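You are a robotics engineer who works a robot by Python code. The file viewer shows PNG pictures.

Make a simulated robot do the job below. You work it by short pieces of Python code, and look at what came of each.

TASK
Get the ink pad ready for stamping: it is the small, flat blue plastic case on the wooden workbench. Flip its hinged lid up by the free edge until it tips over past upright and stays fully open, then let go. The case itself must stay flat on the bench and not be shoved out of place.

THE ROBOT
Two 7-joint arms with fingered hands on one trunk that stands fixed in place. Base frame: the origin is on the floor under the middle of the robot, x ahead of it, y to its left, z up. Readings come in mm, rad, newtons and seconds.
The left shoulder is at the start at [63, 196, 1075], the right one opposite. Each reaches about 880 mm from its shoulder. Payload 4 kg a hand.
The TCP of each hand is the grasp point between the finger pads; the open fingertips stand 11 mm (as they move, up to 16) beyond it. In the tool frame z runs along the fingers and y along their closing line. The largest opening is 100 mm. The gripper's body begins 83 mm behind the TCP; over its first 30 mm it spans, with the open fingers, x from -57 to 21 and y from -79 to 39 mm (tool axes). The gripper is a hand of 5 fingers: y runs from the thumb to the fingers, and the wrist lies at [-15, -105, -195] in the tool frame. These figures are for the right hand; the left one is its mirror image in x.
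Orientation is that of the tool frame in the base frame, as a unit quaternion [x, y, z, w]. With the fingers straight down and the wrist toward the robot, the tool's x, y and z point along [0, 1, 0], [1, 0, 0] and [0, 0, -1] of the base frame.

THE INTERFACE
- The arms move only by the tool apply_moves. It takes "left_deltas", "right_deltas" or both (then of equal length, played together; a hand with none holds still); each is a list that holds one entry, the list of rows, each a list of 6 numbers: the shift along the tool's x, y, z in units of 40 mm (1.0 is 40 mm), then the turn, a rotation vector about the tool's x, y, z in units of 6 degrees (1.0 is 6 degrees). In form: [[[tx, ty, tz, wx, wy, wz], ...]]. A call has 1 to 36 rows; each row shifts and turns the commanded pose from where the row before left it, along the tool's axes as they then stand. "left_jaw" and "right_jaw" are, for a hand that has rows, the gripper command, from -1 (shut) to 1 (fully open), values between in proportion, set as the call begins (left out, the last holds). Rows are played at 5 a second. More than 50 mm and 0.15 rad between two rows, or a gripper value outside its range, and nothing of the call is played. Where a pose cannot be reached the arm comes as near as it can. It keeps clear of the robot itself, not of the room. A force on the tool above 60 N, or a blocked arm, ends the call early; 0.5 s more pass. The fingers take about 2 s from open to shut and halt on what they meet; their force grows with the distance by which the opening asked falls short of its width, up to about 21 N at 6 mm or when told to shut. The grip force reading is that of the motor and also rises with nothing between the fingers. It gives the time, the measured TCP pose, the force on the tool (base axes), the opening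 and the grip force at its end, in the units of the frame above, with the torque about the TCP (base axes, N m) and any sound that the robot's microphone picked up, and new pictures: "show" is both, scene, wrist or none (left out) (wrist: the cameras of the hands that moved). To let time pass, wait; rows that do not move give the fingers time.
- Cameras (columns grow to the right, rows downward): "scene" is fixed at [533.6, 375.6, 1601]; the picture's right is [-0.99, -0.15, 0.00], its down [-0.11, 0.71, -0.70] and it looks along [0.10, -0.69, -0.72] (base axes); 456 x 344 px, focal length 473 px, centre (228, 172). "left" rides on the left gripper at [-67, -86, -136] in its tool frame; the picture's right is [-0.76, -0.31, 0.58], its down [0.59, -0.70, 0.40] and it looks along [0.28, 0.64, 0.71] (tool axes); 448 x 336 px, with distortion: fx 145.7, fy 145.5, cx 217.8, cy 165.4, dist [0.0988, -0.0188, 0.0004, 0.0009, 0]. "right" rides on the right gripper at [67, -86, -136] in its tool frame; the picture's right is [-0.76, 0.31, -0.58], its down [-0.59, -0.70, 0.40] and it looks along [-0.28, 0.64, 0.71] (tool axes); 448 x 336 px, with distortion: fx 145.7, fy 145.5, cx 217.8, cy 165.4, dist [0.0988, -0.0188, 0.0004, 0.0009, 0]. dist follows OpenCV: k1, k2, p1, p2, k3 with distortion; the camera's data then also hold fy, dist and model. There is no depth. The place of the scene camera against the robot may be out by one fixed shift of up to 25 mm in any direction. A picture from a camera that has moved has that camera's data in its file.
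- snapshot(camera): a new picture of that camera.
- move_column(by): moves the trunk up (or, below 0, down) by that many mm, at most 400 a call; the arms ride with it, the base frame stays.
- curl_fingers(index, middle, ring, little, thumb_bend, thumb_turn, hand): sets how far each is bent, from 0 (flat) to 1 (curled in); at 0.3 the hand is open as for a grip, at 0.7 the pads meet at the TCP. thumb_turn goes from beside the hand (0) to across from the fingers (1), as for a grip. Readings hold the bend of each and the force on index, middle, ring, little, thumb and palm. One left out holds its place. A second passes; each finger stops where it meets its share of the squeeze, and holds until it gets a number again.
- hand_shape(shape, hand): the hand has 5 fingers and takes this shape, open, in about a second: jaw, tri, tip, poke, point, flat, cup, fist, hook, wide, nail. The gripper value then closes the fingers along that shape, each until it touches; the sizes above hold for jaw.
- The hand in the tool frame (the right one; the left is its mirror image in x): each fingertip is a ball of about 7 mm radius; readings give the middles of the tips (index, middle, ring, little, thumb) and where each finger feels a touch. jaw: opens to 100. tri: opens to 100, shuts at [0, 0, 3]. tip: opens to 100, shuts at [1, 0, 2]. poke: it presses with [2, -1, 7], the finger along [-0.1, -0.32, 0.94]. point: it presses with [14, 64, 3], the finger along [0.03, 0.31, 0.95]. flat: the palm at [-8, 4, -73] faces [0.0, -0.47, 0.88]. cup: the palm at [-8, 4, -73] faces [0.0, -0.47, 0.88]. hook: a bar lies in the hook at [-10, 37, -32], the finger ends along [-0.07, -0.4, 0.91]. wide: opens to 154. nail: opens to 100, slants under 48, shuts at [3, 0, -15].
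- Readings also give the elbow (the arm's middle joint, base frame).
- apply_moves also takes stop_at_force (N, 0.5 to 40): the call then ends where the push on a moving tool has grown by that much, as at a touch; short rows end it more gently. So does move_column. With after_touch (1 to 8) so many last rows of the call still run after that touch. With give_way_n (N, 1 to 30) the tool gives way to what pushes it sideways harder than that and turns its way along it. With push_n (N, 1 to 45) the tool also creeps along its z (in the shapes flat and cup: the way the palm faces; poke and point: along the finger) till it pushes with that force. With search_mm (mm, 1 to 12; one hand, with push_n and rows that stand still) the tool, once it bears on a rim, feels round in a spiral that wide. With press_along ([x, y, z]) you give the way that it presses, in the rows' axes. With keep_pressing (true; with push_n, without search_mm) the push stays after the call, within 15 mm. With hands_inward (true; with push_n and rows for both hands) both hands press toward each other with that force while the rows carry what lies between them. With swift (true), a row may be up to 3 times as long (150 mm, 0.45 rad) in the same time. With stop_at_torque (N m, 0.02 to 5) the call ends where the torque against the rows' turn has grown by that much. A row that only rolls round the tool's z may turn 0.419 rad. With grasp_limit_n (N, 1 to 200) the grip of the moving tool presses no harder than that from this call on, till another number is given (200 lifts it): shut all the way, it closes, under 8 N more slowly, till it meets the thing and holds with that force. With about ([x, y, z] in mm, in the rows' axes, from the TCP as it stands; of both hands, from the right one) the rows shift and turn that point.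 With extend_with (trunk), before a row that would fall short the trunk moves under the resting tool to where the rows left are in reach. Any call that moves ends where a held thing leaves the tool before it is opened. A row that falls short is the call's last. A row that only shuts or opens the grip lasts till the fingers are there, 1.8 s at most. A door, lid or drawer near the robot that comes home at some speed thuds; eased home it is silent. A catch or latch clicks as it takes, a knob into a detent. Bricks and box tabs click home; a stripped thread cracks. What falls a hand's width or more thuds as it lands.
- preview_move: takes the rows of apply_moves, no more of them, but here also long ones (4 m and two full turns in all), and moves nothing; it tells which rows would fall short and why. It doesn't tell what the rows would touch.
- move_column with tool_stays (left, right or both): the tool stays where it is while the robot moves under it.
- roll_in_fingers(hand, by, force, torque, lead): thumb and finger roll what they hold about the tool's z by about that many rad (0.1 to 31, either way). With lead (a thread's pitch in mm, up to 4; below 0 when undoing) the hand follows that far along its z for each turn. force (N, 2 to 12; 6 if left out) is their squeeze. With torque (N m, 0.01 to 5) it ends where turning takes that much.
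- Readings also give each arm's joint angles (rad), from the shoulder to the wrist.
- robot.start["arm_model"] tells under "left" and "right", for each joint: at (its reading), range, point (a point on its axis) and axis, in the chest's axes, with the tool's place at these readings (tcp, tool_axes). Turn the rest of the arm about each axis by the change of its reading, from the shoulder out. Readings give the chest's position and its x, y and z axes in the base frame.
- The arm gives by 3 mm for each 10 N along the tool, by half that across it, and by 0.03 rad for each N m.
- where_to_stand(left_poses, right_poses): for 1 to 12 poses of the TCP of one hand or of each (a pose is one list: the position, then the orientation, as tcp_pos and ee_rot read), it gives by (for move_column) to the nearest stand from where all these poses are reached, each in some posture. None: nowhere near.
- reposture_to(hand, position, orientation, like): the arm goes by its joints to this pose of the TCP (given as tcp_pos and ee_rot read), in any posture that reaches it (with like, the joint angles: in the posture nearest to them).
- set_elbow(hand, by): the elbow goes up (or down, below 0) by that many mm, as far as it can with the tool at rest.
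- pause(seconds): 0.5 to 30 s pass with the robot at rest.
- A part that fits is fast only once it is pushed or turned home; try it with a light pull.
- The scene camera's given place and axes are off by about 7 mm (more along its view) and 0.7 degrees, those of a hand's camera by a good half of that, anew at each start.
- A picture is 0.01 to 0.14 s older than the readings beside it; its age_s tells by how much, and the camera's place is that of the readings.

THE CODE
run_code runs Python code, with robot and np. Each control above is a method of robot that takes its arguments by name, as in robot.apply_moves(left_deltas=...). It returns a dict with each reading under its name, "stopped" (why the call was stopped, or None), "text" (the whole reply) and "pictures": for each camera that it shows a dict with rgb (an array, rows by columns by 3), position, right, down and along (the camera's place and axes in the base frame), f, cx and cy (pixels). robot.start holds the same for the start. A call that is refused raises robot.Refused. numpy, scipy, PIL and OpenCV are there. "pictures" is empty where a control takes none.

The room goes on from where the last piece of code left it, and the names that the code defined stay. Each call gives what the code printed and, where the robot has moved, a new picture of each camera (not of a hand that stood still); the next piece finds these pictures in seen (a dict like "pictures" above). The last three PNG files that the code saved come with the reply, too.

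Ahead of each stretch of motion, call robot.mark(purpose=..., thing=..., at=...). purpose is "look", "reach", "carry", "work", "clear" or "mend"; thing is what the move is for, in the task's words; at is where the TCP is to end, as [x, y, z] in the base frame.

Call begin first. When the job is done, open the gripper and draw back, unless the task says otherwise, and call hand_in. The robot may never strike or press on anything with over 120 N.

Request:
begin()

```text
The code runs in /workdir/runs/start0.
t: 0.0
left_tcp_pos: [487.8, 192.3, 1106.6]
left_ee_rot: [0.707, 0.707, 0.0, 0.0]
left_wrist_force: [0.3, 0.5, 0.2]
left_ft_torque: [0.01, -0.01, 0.02]
left_opening: 99.9
left_finger_force: 0.1
left_shape: jaw
left_bend: [0.3, 0.3, 0.3, 0.3, 0.3, 0.98]
left_finger forces: [0.0, 0.1, 0.0, 0.0, 0.0, 0.1]
left_fingertips: [[-6.7, 54.5, 0.6], [11.0, 56.6, 4.2], [27.6, 57.4, 0.4], [42.0, 52.8, -21.1], [0.8, -58.0, 3.7]]
left_joint angles: [1.676, 0.824, -0.749, 2.063, 1.281, -2.011, 0.986]
left_elbow: [310.6, 436.9, 1089.3]
right_tcp_pos: [565.2, -279.2, 1171.6]
right_ee_rot: [0.707, 0.708, 0.0, 0.0]
right_wrist_force: [1.0, -0.3, -0.2]
right_ft_torque: [0.02, 0.02, -0.01]
right_opening: 100.0
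right_finger_force: 0.1
right_shape: jaw
right_bend: [0.3, 0.3, 0.3, 0.3, 0.3, 0.98]
right_finger forces: [0.0, 0.0, 0.0, 0.1, 0.0, 0.0]
right_fingertips: [[6.0, 55.3, -0.2], [-11.2, 56.5, 4.1], [-28.2, 57.2, -0.4], [-43.1, 52.9, -21.3], [-0.7, -58.0, 3.5]]
right_joint angles: [1.751, 0.763, -0.653, 1.604, 1.114, -2.011, 0.536]
right_elbow: [322.5, -419.5, 1107.7]
trunk travel left (down, up): [-275.0, 472.0]
chest position: [44.0, 0.4, 1078.4]
chest axes: [[0.9897, -0.0004, -0.1429], [0.0004, 1.0, 0.0], [0.1429, -0.0001, 0.9897]]
at 0 s; pictures: scene, right, left
```

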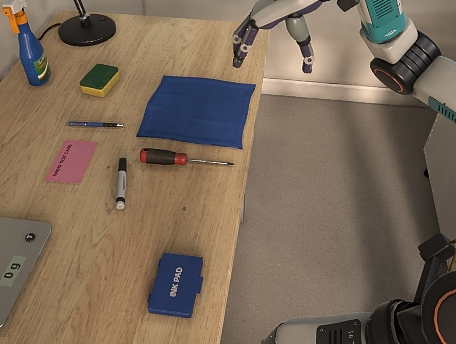

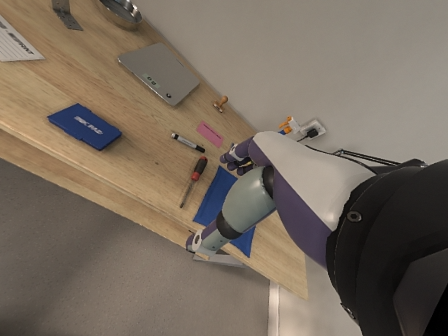

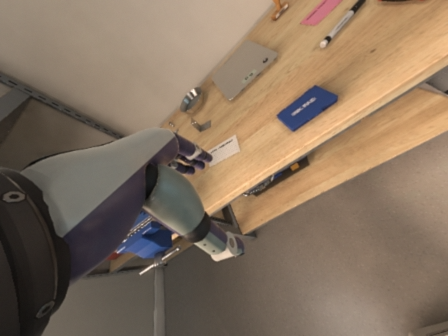

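```python
import numpy as np, cv2
from PIL import Image
st=robot.start
print(st.keys())
for k,p in st['pictures'].items():
    print(k,{a:(b if a!='rgb' else b.shape) for a,b in p.items()})
print(st['arm_model'])
def crop(p,box,s,name):
    im=Image.fromarray(np.asarray(p['rgb']).astype(np.uint8)).crop(box)
    im=im.resize((im.width*s,im.height*s),Image.BICUBIC); im.save(name)
P=st['pictures']
crop(P['scene'],(130,240,230,330),10,'a.png')
crop(P['right'],(35,90,135,165),10,'b.png')
crop(P['left'],(260,70,360,145),10,'c.png')
```

```text
dict_keys(['stopped', 'text', 't', 'left_tcp_pos', 'left_ee_rot', 'left_wrist_force', 'left_ft_torque', 'left_opening', 'left_finger_force', 'left_shape', 'left_bend', 'left_finger forces', 'left_fingertips', 'left_joint angles', 'left_elbow', 'right_tcp_pos', 'right_ee_rot', 'right_wrist_force', 'right_ft_torque', 'right_opening', 'right_finger_force', 'right_shape', 'right_bend', 'right_finger forces', 'right_fingertips', 'right_joint angles', 'right_elbow', 'trunk travel left (down, up)', 'chest position', 'chest axes', 'pictures', 'arm_model'])
scene {'position': array([ 533.6,  375.6, 1601. ]), 'right': array([-0.9888, -0.1492,  0.    ]), 'down': array([-0.1072,  0.7105, -0.6955]), 'along': array([ 0.1038, -0.6877, -0.7185]), 'f': 472.6, 'cx': 228.0, 'cy': 172.0, 'age_s': 0.031, 'rgb': (344, 456, 3)}
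right {'position': array([ 481.3, -212.4, 1307.2]), 'right': array([ 0.3069, -0.7569,  0.5769]), 'down': array([-0.703 , -0.5889, -0.3987]), 'along': array([ 0.6416, -0.2832, -0.7129]), 'f': 145.7, 'cx': 217.8, 'cy': 165.4, 'fy': 145.5, 'dist': array([ 0.0988, -0.0188,  0.0004,  0.0009,  0.    ]), 'model': 'radial', 'age_s': 0.034, 'rgb': (336, 448, 3)}
left {'position': array([ 401.2,  125.1, 1240.7]), 'right': array([-0.3083, -0.7562, -0.5771]), 'down': array([-0.7031,  0.5898, -0.3973]), 'along': array([ 0.6407,  0.2833, -0.7136]), 'f': 145.7, 'cx': 217.8, 'cy': 165.4, 'fy': 145.5, 'dist': array([ 0.0988, -0.0188,  0.0004,  0.0009,  0.    ]), 'model': 'radial', 'age_s': 0.028, 'rgb': (336, 448, 3)}
{'left': {'at': [1.67639, 0.8238, -0.74927, 2.06368, 1.2816, -2.0101, 0.98629], 'range': [[-1.15192, 2.96706], [-0.40143, 2.56563], [-2.56563, 2.56563], [0.03491, 2.51327], [-2.86234, 2.86234], [-2.00713, 2.00713], [-3.00197, 3.00197]], 'point': [[19.5, 125.2, 0.3], [19.5, 196.2, 0.3], [89.0, 271.7, 7.7], [264.1, 434.0, 48.7], [293.3, 370.4, 128.1], [304.0, 207.8, 269.0], [343.1, 207.8, 230.3]], 'axis': [[0.0, -1.0, 0.0], [-0.1058, 0.0, 0.9944], [-0.6756, -0.7338, -0.0719], [0.6063, -0.4975, -0.6204], [-0.0498, 0.7549, -0.654], [-0.5877, -0.5516, -0.5919], [-0.7097, 0.0002, 0.7045]], 'slides': [False, False, False, False, False, False, False], 'tcp': [436.0, 192.8, 91.1], 'tool_axes': [[0.0003, 1.0, 0.0], [0.9898, -0.0003, 0.1428], [0.1428, 0.0, -0.9898]]}, 'right': {'at': [1.75074, 0.76253, -0.65328, 1.60431, 1.11387, -2.0101, 0.53599], 'range': [[-1.15192, 2.96706], [-0.40143, 2.56563], [-2.56563, 2.56563], [0.03491, 2.51327], [-2.86234, 2.86234], [-2.00713, 2.00713], [-3.00197, 3.00197]], 'point': [[19.5, -125.2, 0.3], [19.5, -196.2, 0.3], [92.7, -267.3, 13.6], [271.9, -419.9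, 70.8], [318.8, -393.5, 162.0], [371.9, -293.9, 345.5], [410.9, -293.9, 306.7]], 'axis': [[0.0, -1.0, 0.0], [0.1794, 0.0, -0.9838], [0.7114, -0.6907, 0.1298], [-0.6487, -0.5742, 0.4995], [0.2466, 0.4624, 0.8517], [0.3599, -0.8597, 0.3625], [0.7095, -0.0001, -0.7047]], 'slides': [False, False, False, False, False, False, False], 'tcp': [503.8, -279.0, 167.5], 'tool_axes': [[-0.0001, 1.0, -0.0002], [0.9898, 0.0001, 0.1426], [0.1426, -0.0002, -0.9898]]}}
at 0 s; pictures: a.png, b.png, c.png
```

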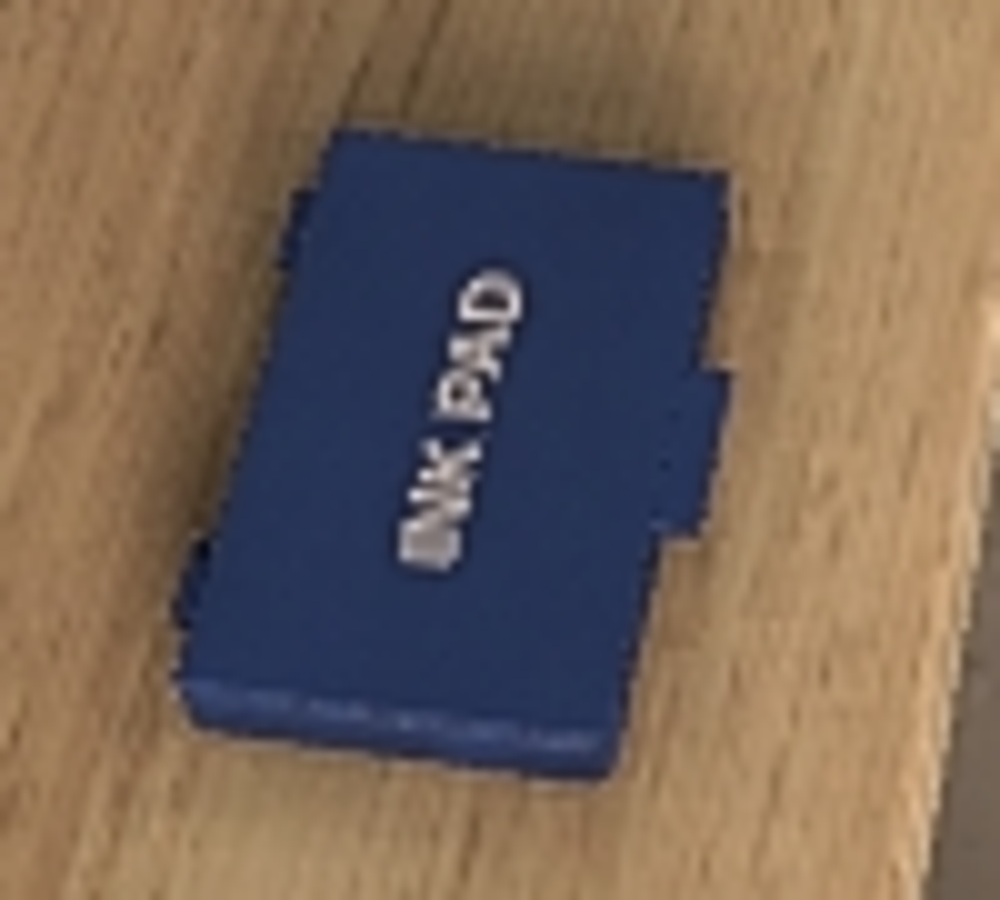

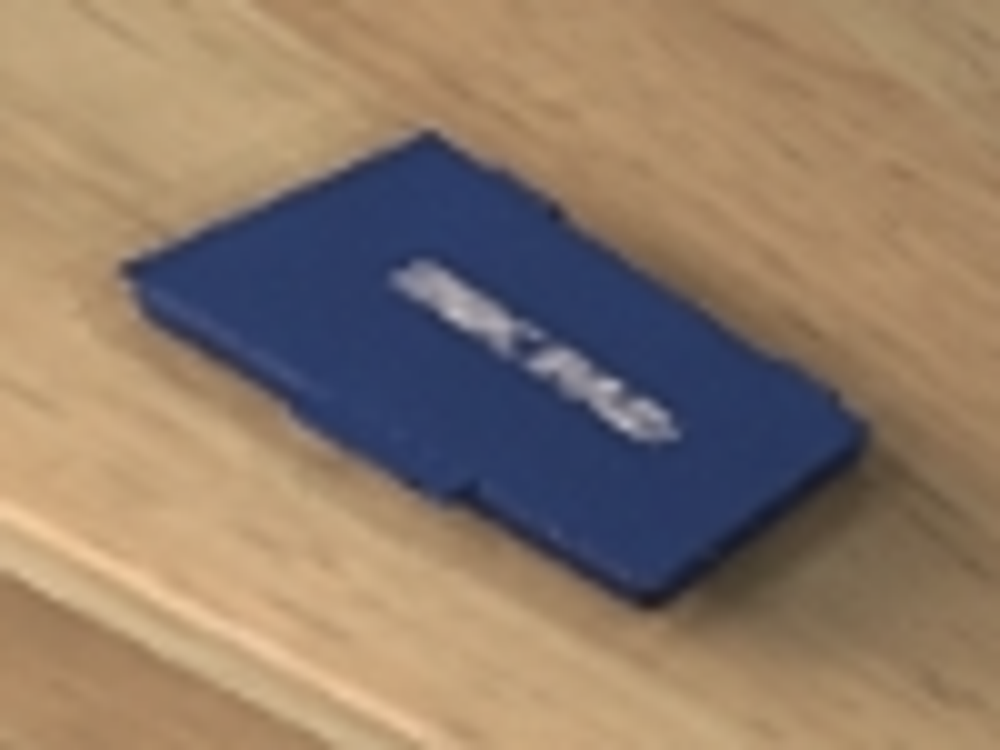

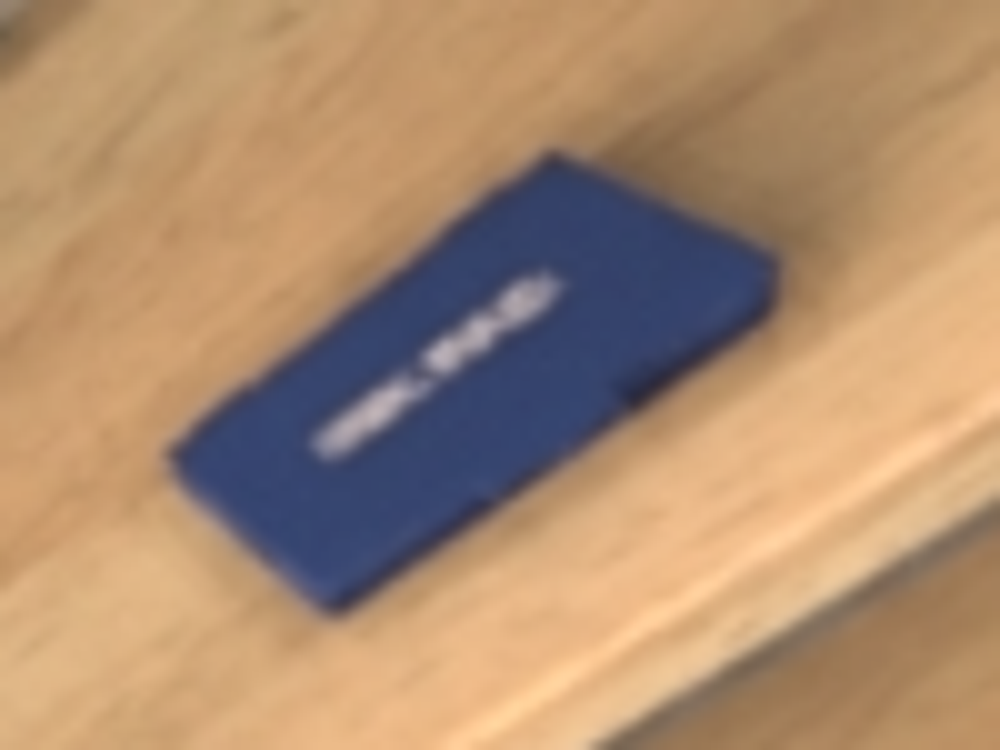

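```python
from scipy.spatial.transform import Rotation as Rot
from scipy.optimize import least_squares
def ray(p,u,v):
    if 'dist' in p:
        K=np.array([[p['f'],0,p['cx']],[0,p['fy'],p['cy']],[0,0,1.]])
        xy=cv2.undistortPointsIter(np.array([[[u,v]]],float),K,np.array(p['dist'],float),None,None,(cv2.TERM_CRITERIA_COUNT|cv2.TERM_CRITERIA_EPS,100,1e-9))[0,0]
    else: xy=np.array([(u-p['cx'])/p['f'],(v-p['cy'])/p['f']])
    d=xy[0]*np.array(p['right'])+xy[1]*np.array(p['down'])+np.array(p['along'])
    return np.array(p['position'],float),d/np.linalg.norm(d)
def proj(p,X):
    X=np.atleast_2d(X)-np.array(p['position'])
    c=np.stack([X@p['right'],X@p['down'],X@p['along']],1)
    x=c[:,0]/c[:,2];y=c[:,1]/c[:,2]
    if 'dist' in p:
        k1,k2,p1,p2,k3=p['dist'];r2=x*x+y*y;g=1+k1*r2+k2*r2*r2+k3*r2**3
        x,y=x*g+2*p1*x*y+p2*(r2+2*x*x),y*g+p1*(r2+2*y*y)+2*p2*x*y
    return np.stack([x*p['f']+p['cx'],y*p.get('fy',p['f'])+p['cy']],1)
def tri(rs):
    A=np.zeros((3,3));b=np.zeros(3)
    for o,d in rs:
        M=np.eye(3)-np.outer(d,d);A+=M;b+=M@o
    X=np.linalg.solve(A,b)
    return X,[round(float(np.linalg.norm(np.cross(X-o,d))),1) for o,d in rs]
def onz(p,u,v,z):
    o,d=ray(p,u,v);return o+d*(z-o[2])/d[2]
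off={'scene':(130,240),'right':(35,90),'left':(260,70)}
pts={'back-':{'scene':(336,130),'right':(870,428),'left':(553,150)},
'front-':{'scene':(727,175),'right':(648,585),'left':(780,262)},
'front+':{'scene':(617,735),'right':(120,270),'left':(330,598)},
'back+':{'scene':(180,680),'right':(428,130),'left':(167,457)}}
uv={n:{c:(off[c][0]+q[0]/10,off[c][1]+q[1]/10) for c,q in d.items()} for n,d in pts.items()}
for n,d in uv.items():
    for cams in (['scene','right','left'],['right','left'],['scene','left'],['scene','right']):
        X,e=tri([ray(P[c],*d[c]) for c in cams]);print(n,cams,X.round(1),e)
for c in P: Image.fromarray(P[c]['rgb']).resize((P[c]['rgb'].shape[1]*3,P[c]['rgb'].shape[0]*3),Image.BICUBIC).save(c+'.png')
```

```text
back- ['scene', 'right', 'left'] [722.3 -78.2 899.3] [5.3, 5.0, 5.4]
back- ['right', 'left'] [731.2 -77.4 889.9] [1.8, 1.8]
back- ['scene', 'left'] [715.  -71.7 907.2] [3.8, 3.8]
back- ['scene', 'right'] [720.5 -80.5 904.1] [3.8, 3.8]
front- ['scene', 'right', 'left'] [652.2 -77.5 899.8] [6.2, 5.6, 6.2]
front- ['right', 'left'] [660.  -76.3 889.5] [2.3, 2.3]
front- ['scene', 'left'] [645.1 -70.2 909.5] [4.7, 4.7]
front- ['scene', 'right'] [650.8 -80.1 906. ] [4.3, 4.3]
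front+ ['scene', 'right', 'left'] [651.1  28.8 898.3] [7.1, 7.8, 7.3]
front+ ['right', 'left'] [661.2  33.2 884.9] [3.4, 3.4]
front+ ['scene', 'left'] [641.6  35.1 910.8] [4.6, 4.6]
front+ ['scene', 'right'] [650.5  24.6 903.6] [5.9, 5.9]
back+ ['scene', 'right', 'left'] [722.   29.2 899.1] [6.0, 6.3, 6.5]
back+ ['right', 'left'] [733.3  33.1 887.3] [2.1, 2.1]
back+ ['scene', 'left'] [712.9  34.9 909.3] [3.9, 3.9]
back+ ['scene', 'right'] [720.8  25.4 903. ] [4.7, 4.7]
at 0 s; pictures: scene.png, right.png, left.png
```

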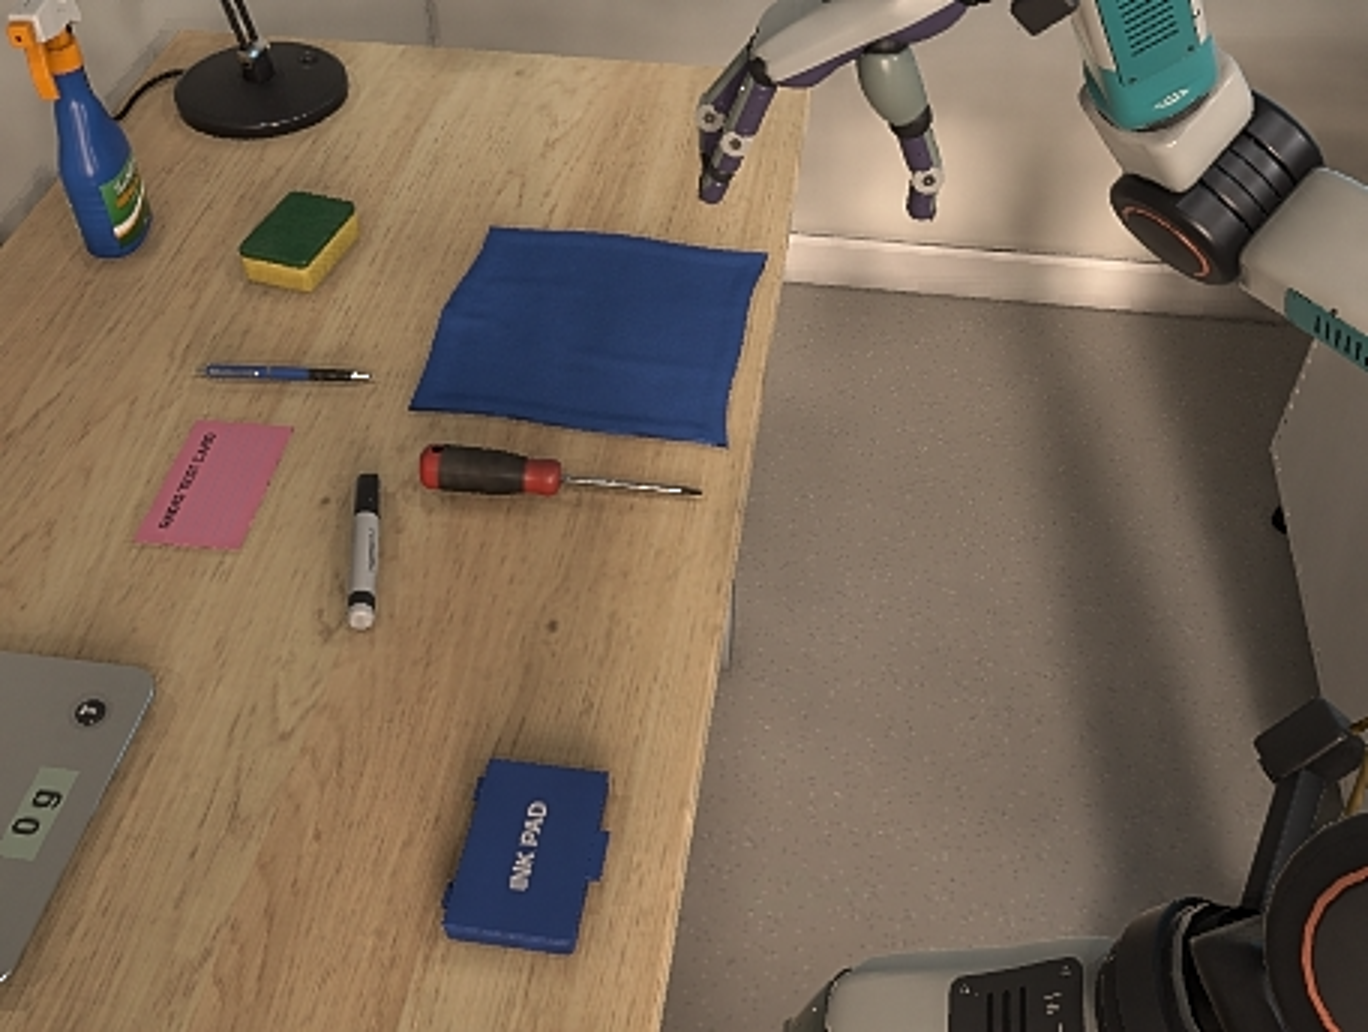

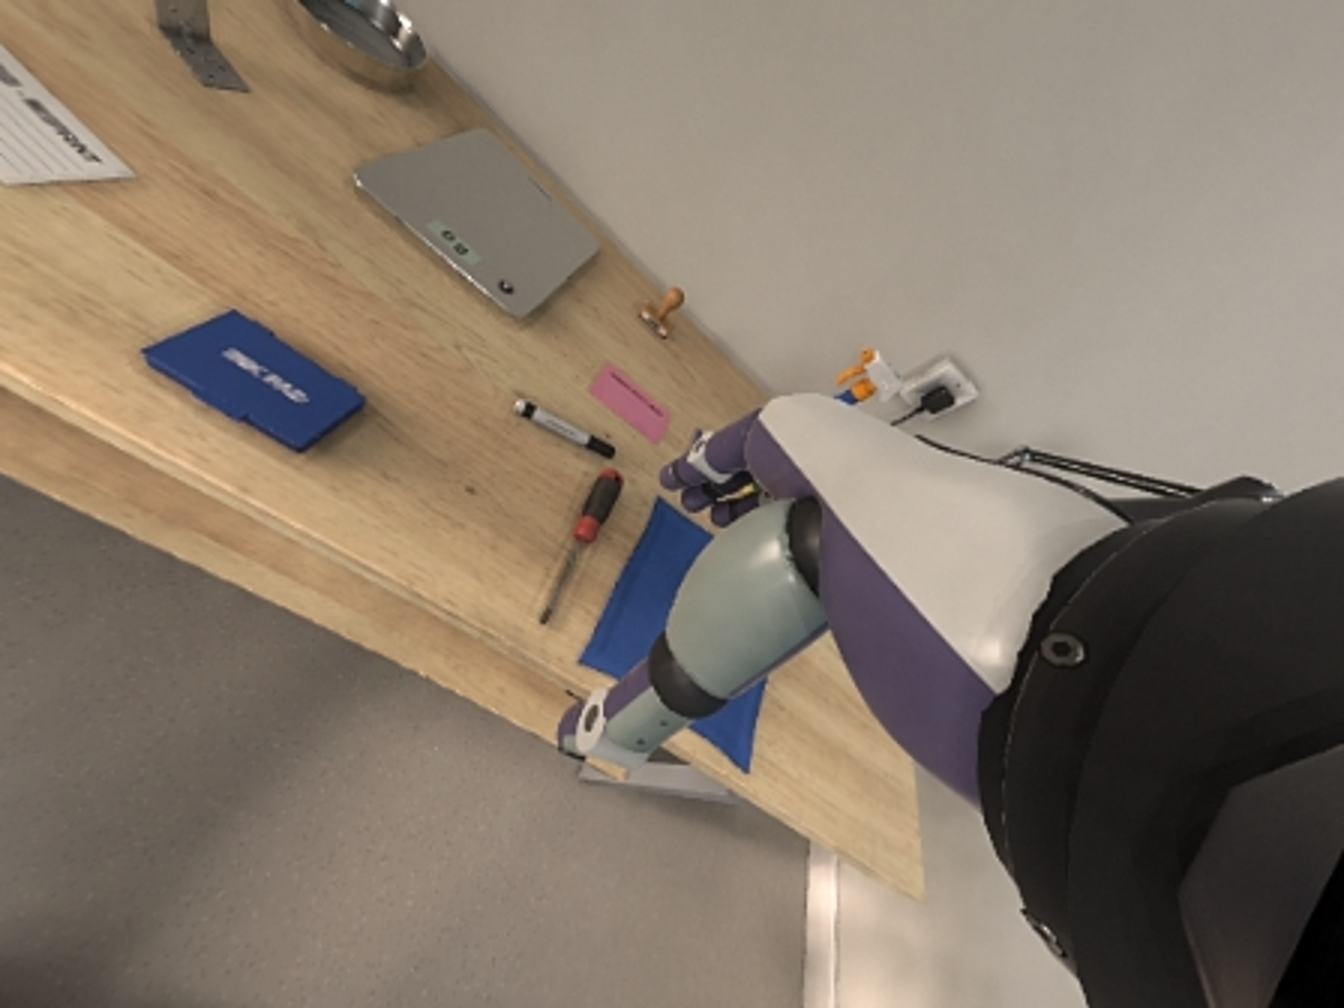

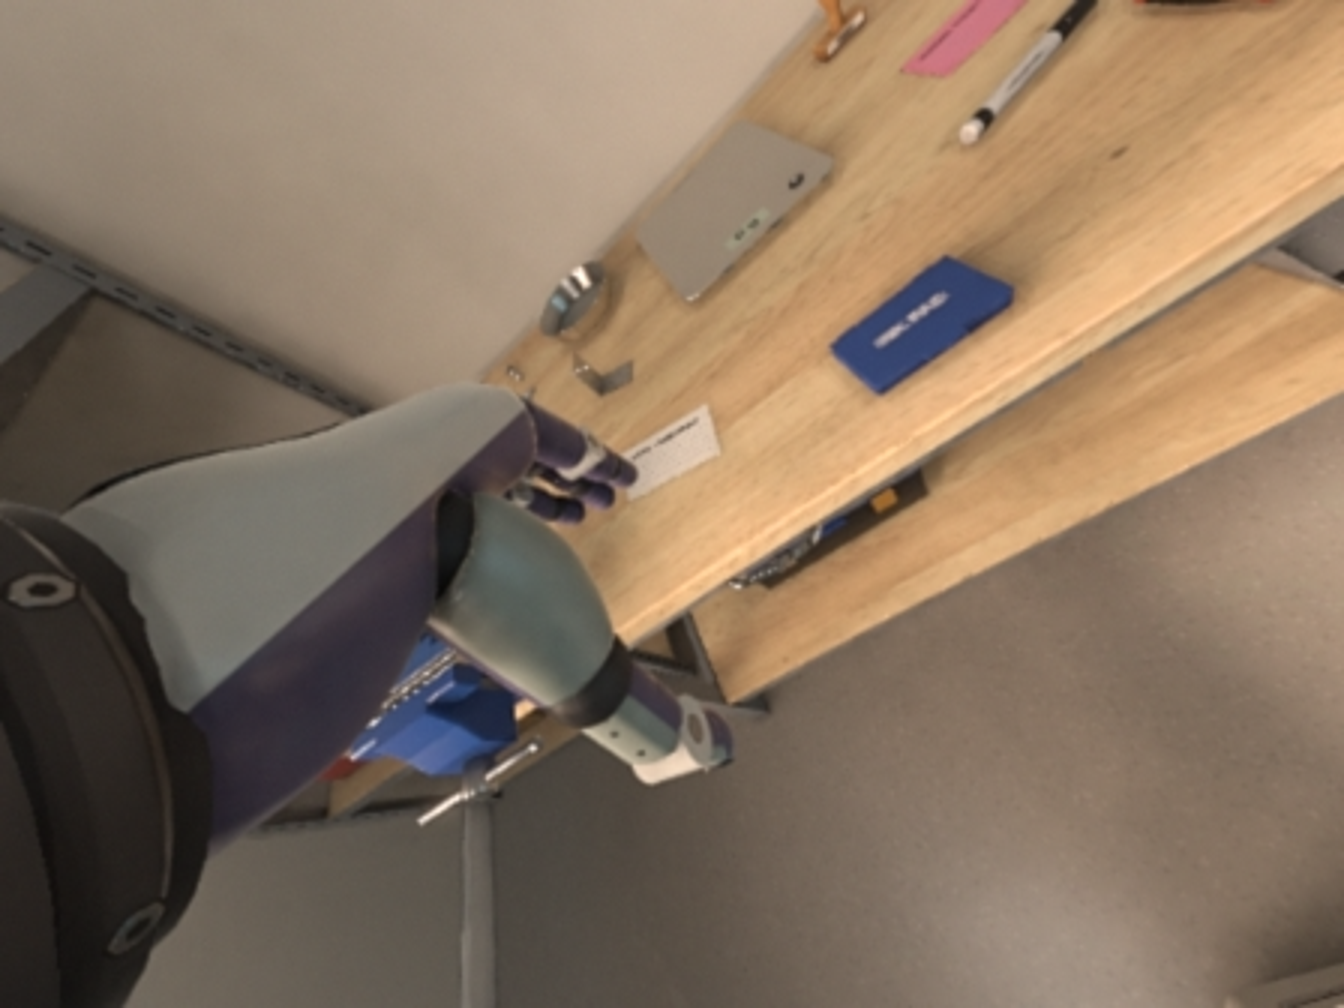

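```python
def snap(cam,n=4):
    ims=[]
    for i in range(n):
        r=robot.snapshot(camera=cam); p=r['pictures'][cam] if 'pictures' in r else r
        ims.append(np.asarray(p['rgb'],float))
    q=dict(p);q['rgb']=np.mean(ims,0); q['sd']=float(np.std(ims,0).mean()); return q
S0={c:snap(c,5) for c in ['scene','right','left']}
print({c:(S0[c]['sd'],S0[c]['position']) for c in S0})
def crop(p,box,s,name=None,gam=1.0,marks=None,grid=None):
    a=np.clip(255*(np.asarray(p['rgb'],float)/255)**gam,0,255).astype(np.uint8)
    im=Image.fromarray(a).crop(box); im=im.resize((im.width*s,im.height*s),Image.BICUBIC)
    a=np.array(im)
    if marks is not None:
        for m in marks: cv2.circle(a,(int(round((m[0]-box[0])*s)),int(round((m[1]-box[1])*s))),3,(0,255,0),-1)
    if name: Image.fromarray(a).save(name)
    return a
def tips(r,h):
    R=Rot.from_quat(r[h+'_ee_rot']).as_matrix(); return np.array(r[h+'_tcp_pos'])+np.array(r[h+'_fingertips'])@R.T
a=crop(S0['scene'],(135,245,225,325),12,'a.png',0.6)
b=crop(S0['scene'],(220,20,330,90),10,'b.png',0.7,proj(S0['scene'],tips(st,'right')))
c1=crop(S0['right'],(170,130,270,270),6,None,0.7,proj(S0['right'],tips(st,'right')))
c2=crop(S0['left'],(160,130,260,270),6,None,0.7,proj(S0['left'],tips(st,'left')))
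Image.fromarray(np.hstack([c1,c2])).save('c.png')
```

```text
{'scene': (0.6393159077420856, array([ 533.6,  375.6, 1601. ])), 'right': (3.281165499605703, array([ 481.3, -212.4, 1307.2])), 'left': (2.729428877399547, array([ 401.2,  125.1, 1240.7]))}
at 0 s; pictures: a.png, b.png, c.png
```

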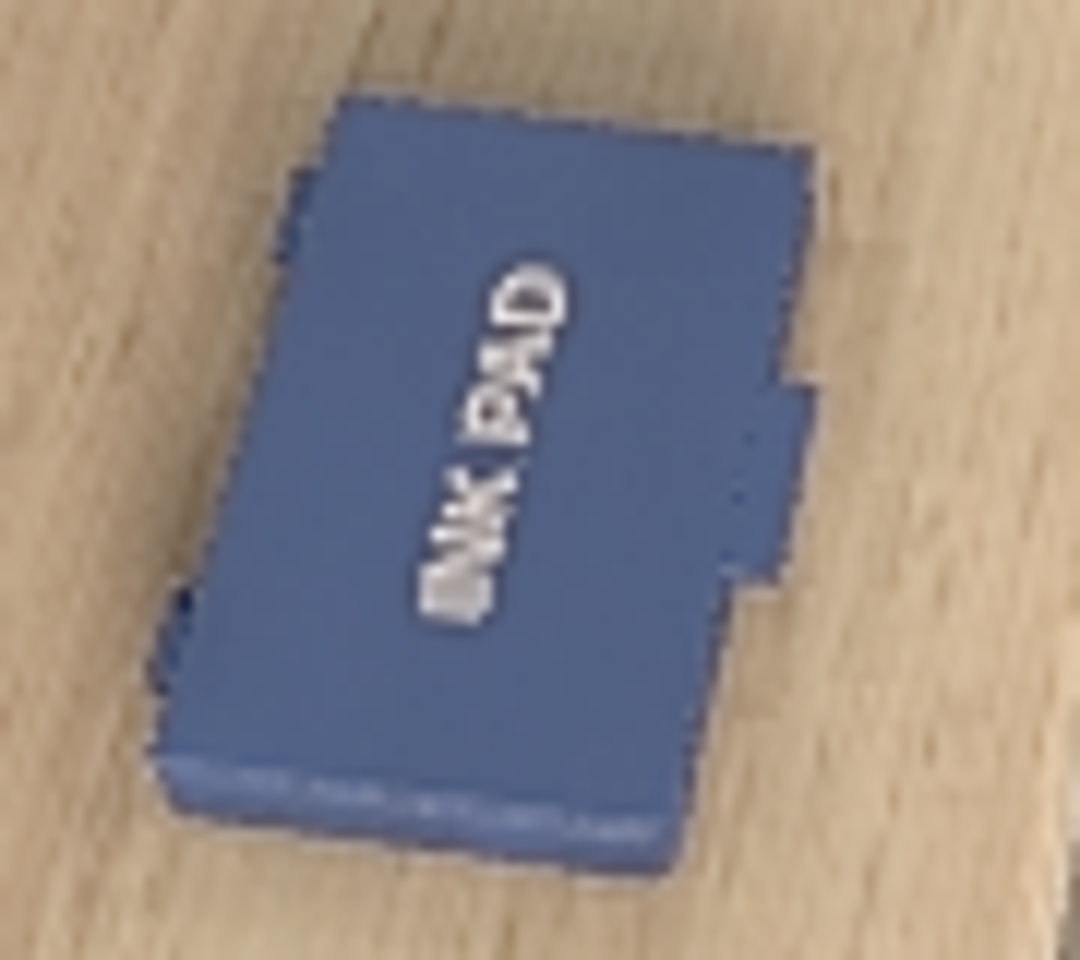

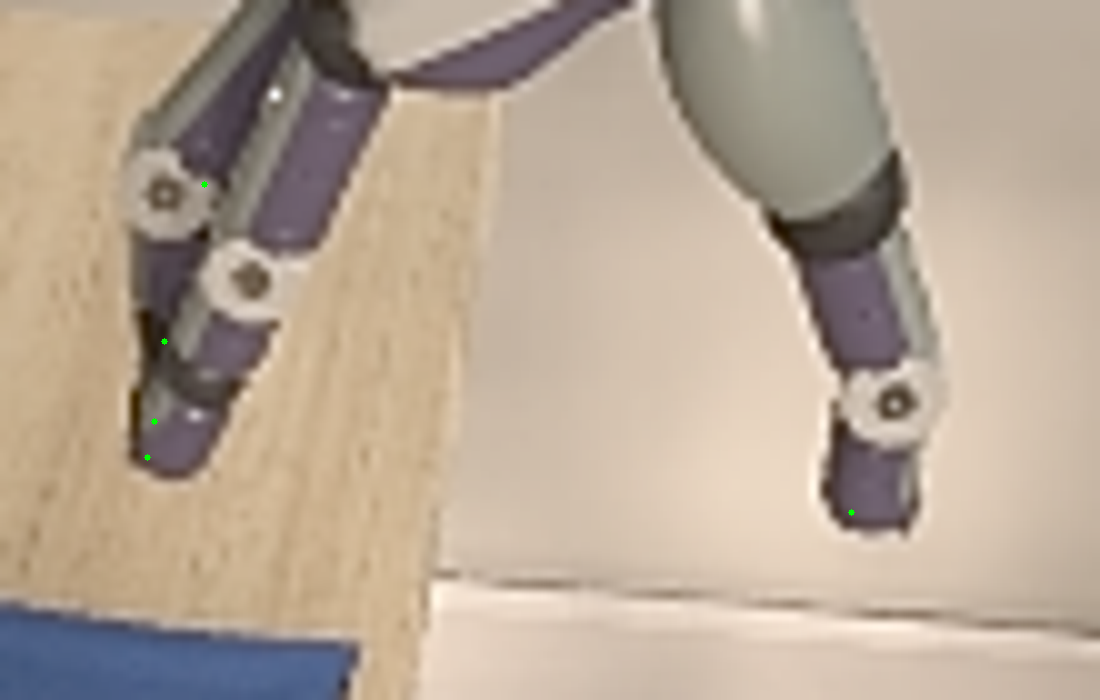

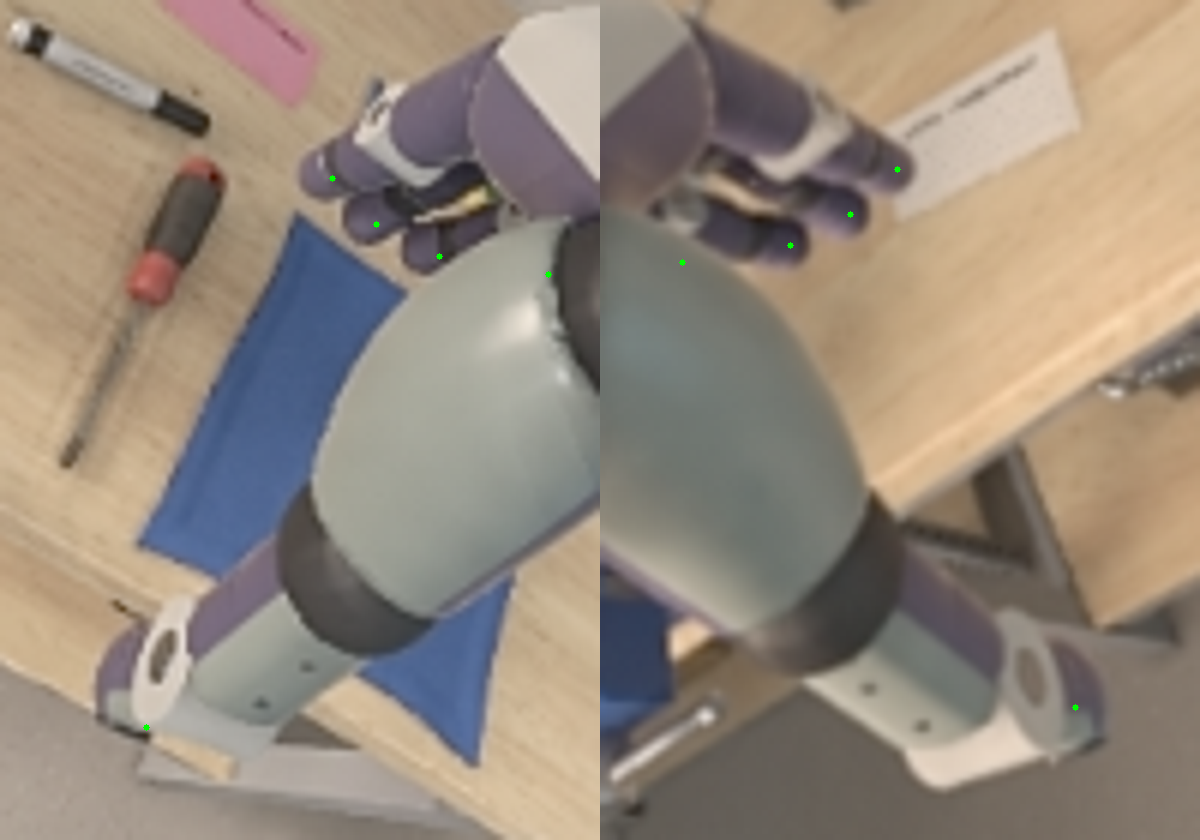

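```python
def adj(p,d):
    q=dict(p);A=np.stack([p['right'],p['down'],p['along']],1)
    U,_,Vt=np.linalg.svd(A);A=U@Vt
    A2=A@Rot.from_rotvec(d[3:6]).as_matrix()
    q['position']=np.array(p['position'])+A@d[:3];q['right'],q['down'],q['along']=A2.T;return q
t3=lambda u,v:(u/3,v/3)
flat={'knot':{'scene':t3(552,626),'right':t3(470,490),'left':t3(1118,153)},
 'c1':{'scene':t3(135,542),'right':t3(608,362),'left':t3(901,70)},
 'c2':{'scene':t3(240,548),'right':t3(589,393),'left':t3(940,77)},
 'c3':{'scene':t3(293,428),'right':(170+297/6,130+108/6)},
 'p1':{'right':t3(135,177),'left':(160+455/6,130+28/6)},
 'cl1':{'scene':t3(410,409),'right':(170+297/6,130+212/6)},
 'cl2':{'scene':t3(727,446),'right':(170+137/6,130+545/6)},
 'cl3':{'scene':t3(767,254),'right':(170+477/6,130+767/6)}}
free={'btn':{'scene':t3(90,712),'right':t3(506,287),'left':t3(796,180)},
 'sd':{'scene':t3(701,492),'right':(170+66/6,130+467/6)}}
TR=tips(st,'right');TL=tips(st,'left')
known=[('scene',TR[0],(220+172/10,20+438/10)),('scene',TR[4],(220+872/10,20+490/10)),
 ('right',TR[0],(170+326/6,130+173/6)),('right',TR[1],(170+369/6,130+218/6)),('right',TR[2],(170+428/6,130+249/6)),
 ('left',TL[0],(160+291/6,130+167/6)),('left',TL[1],(160+245/6,130+210/6)),('left',TL[2],(160+186/6,130+243/6))]
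def padpts(g):
    cx,cy,zt,yaw,Lx,Ly=g[:6];c,s=np.cos(yaw),np.sin(yaw)
    f=lambda a,b:np.array([cx+c*a-s*b,cy+s*a+c*b,zt])
    return {'back-':f(Lx/2,-Ly/2),'front-':f(-Lx/2,-Ly/2),'front+':f(-Lx/2,Ly/2),'back+':f(Lx/2,Ly/2)}
cams=['scene','right','left']
def res(x):
    C={c:adj(P[c],x[6*i:6*i+6]) for i,c in enumerate(cams)};r=[]
    for i,c in enumerate(cams):
        r+=list(x[6*i:6*i+3]/(10 if c=='scene' else 2.5));r+=list(x[6*i+3:6*i+6]/np.radians(0.45 if c=='scene' else 0.28))
    g=x[18:24];zb=x[24];k=25
    for n,X in padpts(g).items():
        for c,q in uv[n].items(): r+=list((proj(C[c],X)[0]-q)/0.5)
    for n,d in flat.items():
        X=np.array([x[k],x[k+1],zb+(2 if n.startswith('cl') else 0)]);k+=2
        for c,q in d.items(): r+=list((proj(C[c],X)[0]-q)/0.5)
    for n,d in free.items():
        X=x[k:k+3];k+=3
        for c,q in d.items(): r+=list((proj(C[c],X)[0]-q)/0.5)
    for c,X,q in known: r+=list((proj(C[c],X)[0]-q)/0.7)
    return np.array(r)
x0=[0]*18+[690,-22,893,0,72,110,880]
for n,d in flat.items(): x0+=list(onz(P['right'],*d['right'],880)[:2])
for n,d in free.items(): x0+=list(onz(P['right'],*d['right'],890))
sol=least_squares(res,np.array(x0,float),x_scale='jac');x=sol.x
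sdv=np.sqrt(np.diag(np.linalg.inv(sol.jac.T@sol.jac)))
np.set_printoptions(suppress=True,precision=3,linewidth=160)
print('rms',np.sqrt(np.mean(sol.fun**2)));print(x[:18].reshape(3,6));print(x[18:25],sdv[18:25]);print(sol.fun.round(1))
CAL={c:x[6*i:6*i+6] for i,c in enumerate(cams)};G=x[18:24];ZB=x[24]
Cs=adj(P['scene'],CAL['scene'])
for q in [(783,383),(818,387),(778,582),(730,575)]: print('tab',onz(Cs,135+q[0]/12,245+q[1]/12,G[2]))
for q in [(180,812),(668,880)]: print('bottom',[onz(Cs,135+q[0]/12,245+q[1]/12,z) for z in (ZB,G[2]-15)])
for q in [(295,172),(278,260),(168,600),(148,680)]: print('hinge',onz(Cs,135+q[0]/12,245+q[1]/12,G[2]-4))
print(padpts(G))
for q in [(665,1000),(700,750),(740,500)]: print('edge',onz(Cs,q[0]/3,q[1]/3,ZB))
print(x[25:])
```

```text
rms 0.7140617409027672
[[ -4.407   4.387 -11.818  -0.002  -0.003   0.007]
 [  1.604   1.348  -6.182  -0.002  -0.003  -0.005]
 [  1.023   0.072  -0.392  -0.001   0.001  -0.005]]
[690.804 -22.003 892.227   0.007  71.96  108.712 877.127] [1.767 1.05  2.464 0.005 0.744 0.773 2.892]
[-0.4  0.4 -1.2 -0.2 -0.3  0.9  0.6  0.5 -2.5 -0.5 -0.5 -1.1  0.4  0.  -0.2 -0.2  0.2 -1.  -0.2  0.2 -0.1 -0.3 -0.7  0.6  0.2  0.3  0.4  0.9  0.8 -0.1 -1.3
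  0.1 -1.1  0.6 -0.4 -1.9  0.2  0.  -0.2  0.4  0.1 -0.5  0.8 -0.4  0.1 -0.  -0.7 -0.3  0.9 -0.9  0.5  0.1 -1.8  0.4 -1.2  1.6  0.2 -1.9  3.2 -0.  -0.2  0.1
 -0.1  0.6  0.2 -0.   0.   0.4 -0.  -0.2 -0.2 -0.   0.  -0.1 -0.1 -0.  -0.2 -0.  -0.1  0.2  0.5 -0.2  1.1 -0.1 -1.   0.7 -0.4 -0.3 -0.4  0.4  0.9 -0.   0.1
 -0.4  0.2 -0.4 -0.  -0.2  0.7 -0.2  0.4  0.3  0.1  0.6 -0.2  0.1]
tab [652.372 -37.198 892.227]
tab [647.254 -37.267 892.227]
tab [647.107  -5.68  892.227]
tab [653.986  -5.796 892.227]
bottom [array([725.099,  32.852, 877.127]), array([725.073,  32.901, 877.227])]
bottom [array([655.898,  33.082, 877.127]), array([655.882,  33.131, 877.227])]
hinge [732.017 -64.708 888.227]
hinge [730.738 -49.413 888.227]
hinge [732.271   7.135 888.227]
hinge [731.799  19.573 888.227]
{'back-': array([727.16 , -76.108, 892.227]), 'front-': array([655.202, -76.607, 892.227]), 'front+': array([654.448,  32.102, 892.227]), 'back+': array([726.406,  32.601, 892.227])}
edge [601.181  51.343 877.127]
edge [ 604.856 -110.912  877.127]
edge [ 606.217 -329.388  877.127]
[ 715.403 -195.519 1023.018 -229.931  948.164 -231.04   952.91  -358.135  788.314  159.203  869.472 -390.005  622.428 -382.568  618.82  -628.203  979.98
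  -74.019  894.145  635.101 -329.601  881.441]
at 0 s; pictures: none, as the robot has not moved
```

```python
robot.mark(purpose="reach",thing="free edge (tab) of the ink pad's lid",at=[530,-37,900])
r=robot.curl_fingers(hand='right',index=0.0,middle=0.9,ring=0.9,little=0.9)
print(r['text'])
```

```text
t: 1.3
left_tcp_pos: [487.8, 192.1, 1106.6]
left_ee_rot: [0.707, 0.707, -0.001, -0.001]
left_wrist_force: [-0.2, 0.5, 0.2]
left_mean force: [-0.06, 0.01, 0.05]
left_ft_torque: [0.0, -0.01, 0.01]
left_opening: 99.9
left_finger_force: 0.1
left_shape: jaw
left_bend: [0.3, 0.3, 0.3, 0.3, 0.3, 0.98]
left_finger forces: [0.0, 0.0, 0.0, 0.0, 0.0, 0.0]
left_fingertips: [[-6.7, 54.5, 0.6], [11.0, 56.6, 4.2], [27.6, 57.4, 0.4], [42.0, 52.8, -21.1], [0.8, -58.0, 3.7]]
left_joint angles: [1.677, 0.824, -0.749, 2.063, 1.281, -2.011, 0.986]
left_elbow: [311.2, 434.9, 1086.6]
right_tcp_pos: [565.2, -279.4, 1171.3]
right_ee_rot: [0.707, 0.708, 0.0, 0.0]
right_wrist_force: [-0.5, -0.5, -0.5]
right_mean force: [-0.12, 0.0, -0.01]
right_ft_torque: [0.01, -0.01, 0.0]
right_opening: 117.4
right_finger_force: 0.1
right_shape: fingers
right_bend: [0.16, 0.69, 0.62, 0.64, 0.3, 0.98]
right_finger forces: [0.1, 0.0, 0.0, 0.0, 0.0, 0.0]
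right_fingertips: [[10.9, 73.9, -9.1], [-11.0, 13.2, -0.3], [-28.5, 16.0, 2.1], [-45.3, 18.1, -11.9], [-0.7, -58.0, 3.5]]
right_joint angles: [1.751, 0.763, -0.653, 1.604, 1.114, -2.011, 0.536]
right_elbow: [322.5, -419.5, 1107.7]
trunk travel left (down, up): [-275.0, 472.0]
chest position: [44.0, 0.4, 1078.4]
chest axes: [[0.9897, -0.0004, -0.1429], [0.0004, 1.0, 0.0], [0.1429, -0.0001, 0.9897]]
at 1 s; pictures: scene, right
```

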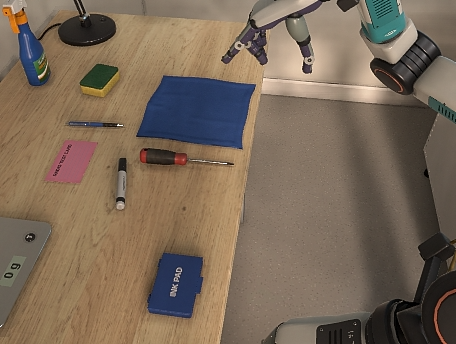

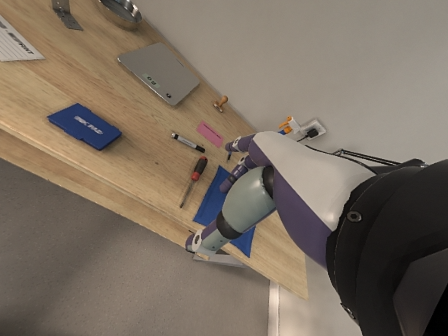

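```python
r=robot.snapshot(camera='scene');print(r.keys() if hasattr(r,'keys') else r);print(r.get('text'))
S1={c:snap(c,3) for c in ['scene','right']}
crop(S1['scene'],(200,0,330,90),8,'a.png',0.7)
crop(S1['right'],(170,110,290,270),6,'b.png',0.7)
def Rt(beta,yaw=0.):
    R0=np.array([[0,1,0],[1,0,0],[0,0,-1.]]).T
    return Rot.from_euler('z',yaw,degrees=True).as_matrix()@Rot.from_euler('y',-beta,degrees=True).as_matrix()@R0
def rows_from(p,R,poses):
    out=[]
    for q,Q in poses:
        out.append(list(R.T@(q-p)/40)+list(Rot.from_matrix(R.T@Q).as_rotvec()/np.radians(6)));p,R=q,Q
    return [[float(v) for v in o] for o in out]
p0=np.array([565.2,-279.4,1171.3]);R0=Rt(0)
for beta in (0,10):
    pv=robot.preview_move(right_deltas=[rows_from(p0,R0,[(np.array([530,-37,900.]),Rt(beta)),(np.array([545,-37,860.]),Rt(beta)),(np.array([580,-37,925.]),Rt(beta)),(np.array([650,-37,945.]),Rt(beta))])])
    print(beta,pv['text'])
```

```text
dict_keys(['stopped', 'text', 'taken', 'pictures'])
taken
0 every row is in reach
right fingertips at the last pose, as now bent (base frame): [[724.0, -27.0, 954.0], [663.0, -48.0, 945.0], [666.0, -66.0, 943.0], [668.0, -82.0, 957.0], [592.0, -37.0, 942.0]]
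10 every row is in reach
right fingertips at the last pose, as now bent (base frame): [[722.0, -27.0, 967.0], [663.0, -48.0, 948.0], [667.0, -66.0, 946.0], [666.0, -82.0, 960.0], [594.0, -37.0, 932.0]]
at 1 s; pictures: scene, a.png, b.png
```

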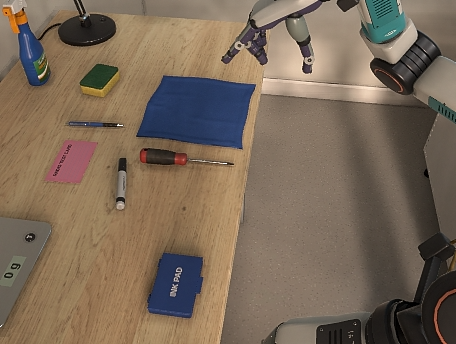

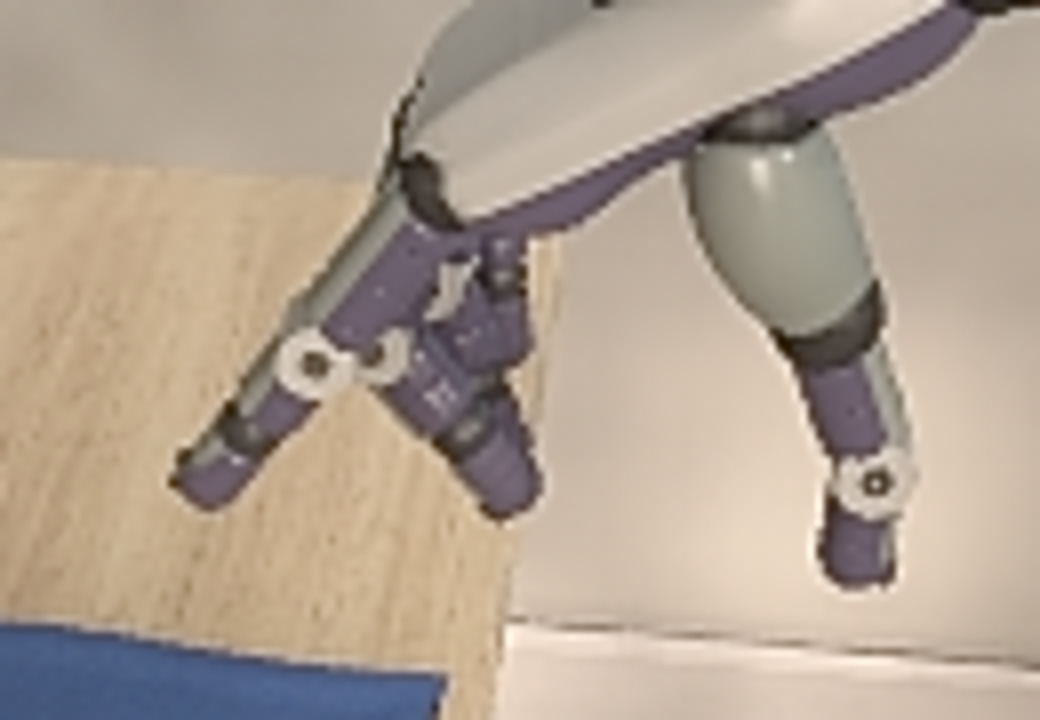

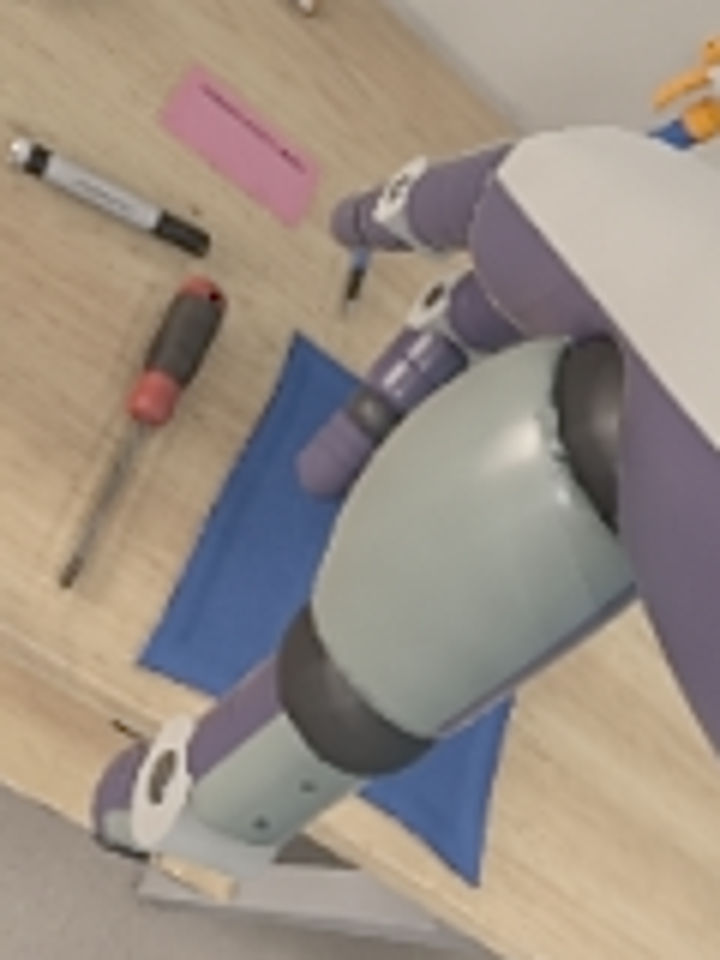

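```python
cmd_p=np.array([565.2,-279.3,1171.5]);cmd_R=Rot.from_quat(r0q:=[0.707,0.708,0,0]).as_matrix()
def go(poses,**kw):
    global cmd_p,cmd_R,last
    rows=rows_from(cmd_p,cmd_R,poses)
    last=robot.apply_moves(right_deltas=[rows],**kw)
    cmd_p,cmd_R=poses[-1]
    rep(last);return last
def rep(r):
    print('t',r['t'],'stopped',r['stopped'])
    for l in r['text'].split('\n'):
        if not l.startswith('left') and not l.startswith('t:'): print(l)
    print('tips base',tips(r,'right').round(1))
def line(q,Q,n,ease=True):
    out=[];rv=Rot.from_matrix(cmd_R.T@Q).as_rotvec()
    for i in range(1,n+1):
        s=i/n
        if ease: s=0.5*s+0.5*(0.5-0.5*np.cos(np.pi*s))
        out.append((cmd_p+(np.array(q,float)-cmd_p)*s,cmd_R@Rot.from_rotvec(rv*s).as_matrix()))
    return out
robot.mark(purpose="reach",thing="free edge (tab) of the ink pad's lid",at=[535,-36,897])
r2=go(line([535,-36,897],Rt(0),12))
```

```text
t 4.7 stopped None
right_tcp_pos: [534.8, -36.5, 896.6]
right_ee_rot: [0.707, 0.708, 0.0, 0.0]
right_wrist_force: [0.0, -0.5, -0.6]
right_ft_torque: [0.01, 0.01, 0.01]
right_opening: 137.7
right_finger_force: 0.2
right_shape: fingers
right_bend: [0.01, 0.9, 0.89, 0.91, 0.3, 0.98]
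right_finger forces: [0.0, 0.0, 0.0, 0.0, 0.0, 0.1]
right_fingertips: [[12.2, 92.2, -27.7], [-8.9, -17.7, -27.2], [-24.4, -19.1, -29.2], [-32.0, -18.1, -37.1], [-0.7, -58.0, 3.5]]
right_joint angles: [1.463, 0.548, -1.237, 2.049, 0.822, -1.719, 1.311]
right_elbow: [363.9, -350.9, 1008.4]
right joints allow a turn about the tool's z of: [2.269, -4.014]
trunk travel left (down, up): [-275.0, 472.0]
chest position: [43.9, 0.5, 1079.3]
chest axes: [[0.9898, 0.0002, -0.1424], [-0.0002, 1.0, 0.0], [0.1424, 0.0001, 0.9898]]
tips base [[627.  -24.2 924.3]
 [517.1 -45.4 923.8]
 [515.7 -60.9 925.8]
 [516.7 -68.5 933.7]
 [476.8 -37.3 893.1]]
at 5 s; pictures: scene, right
```

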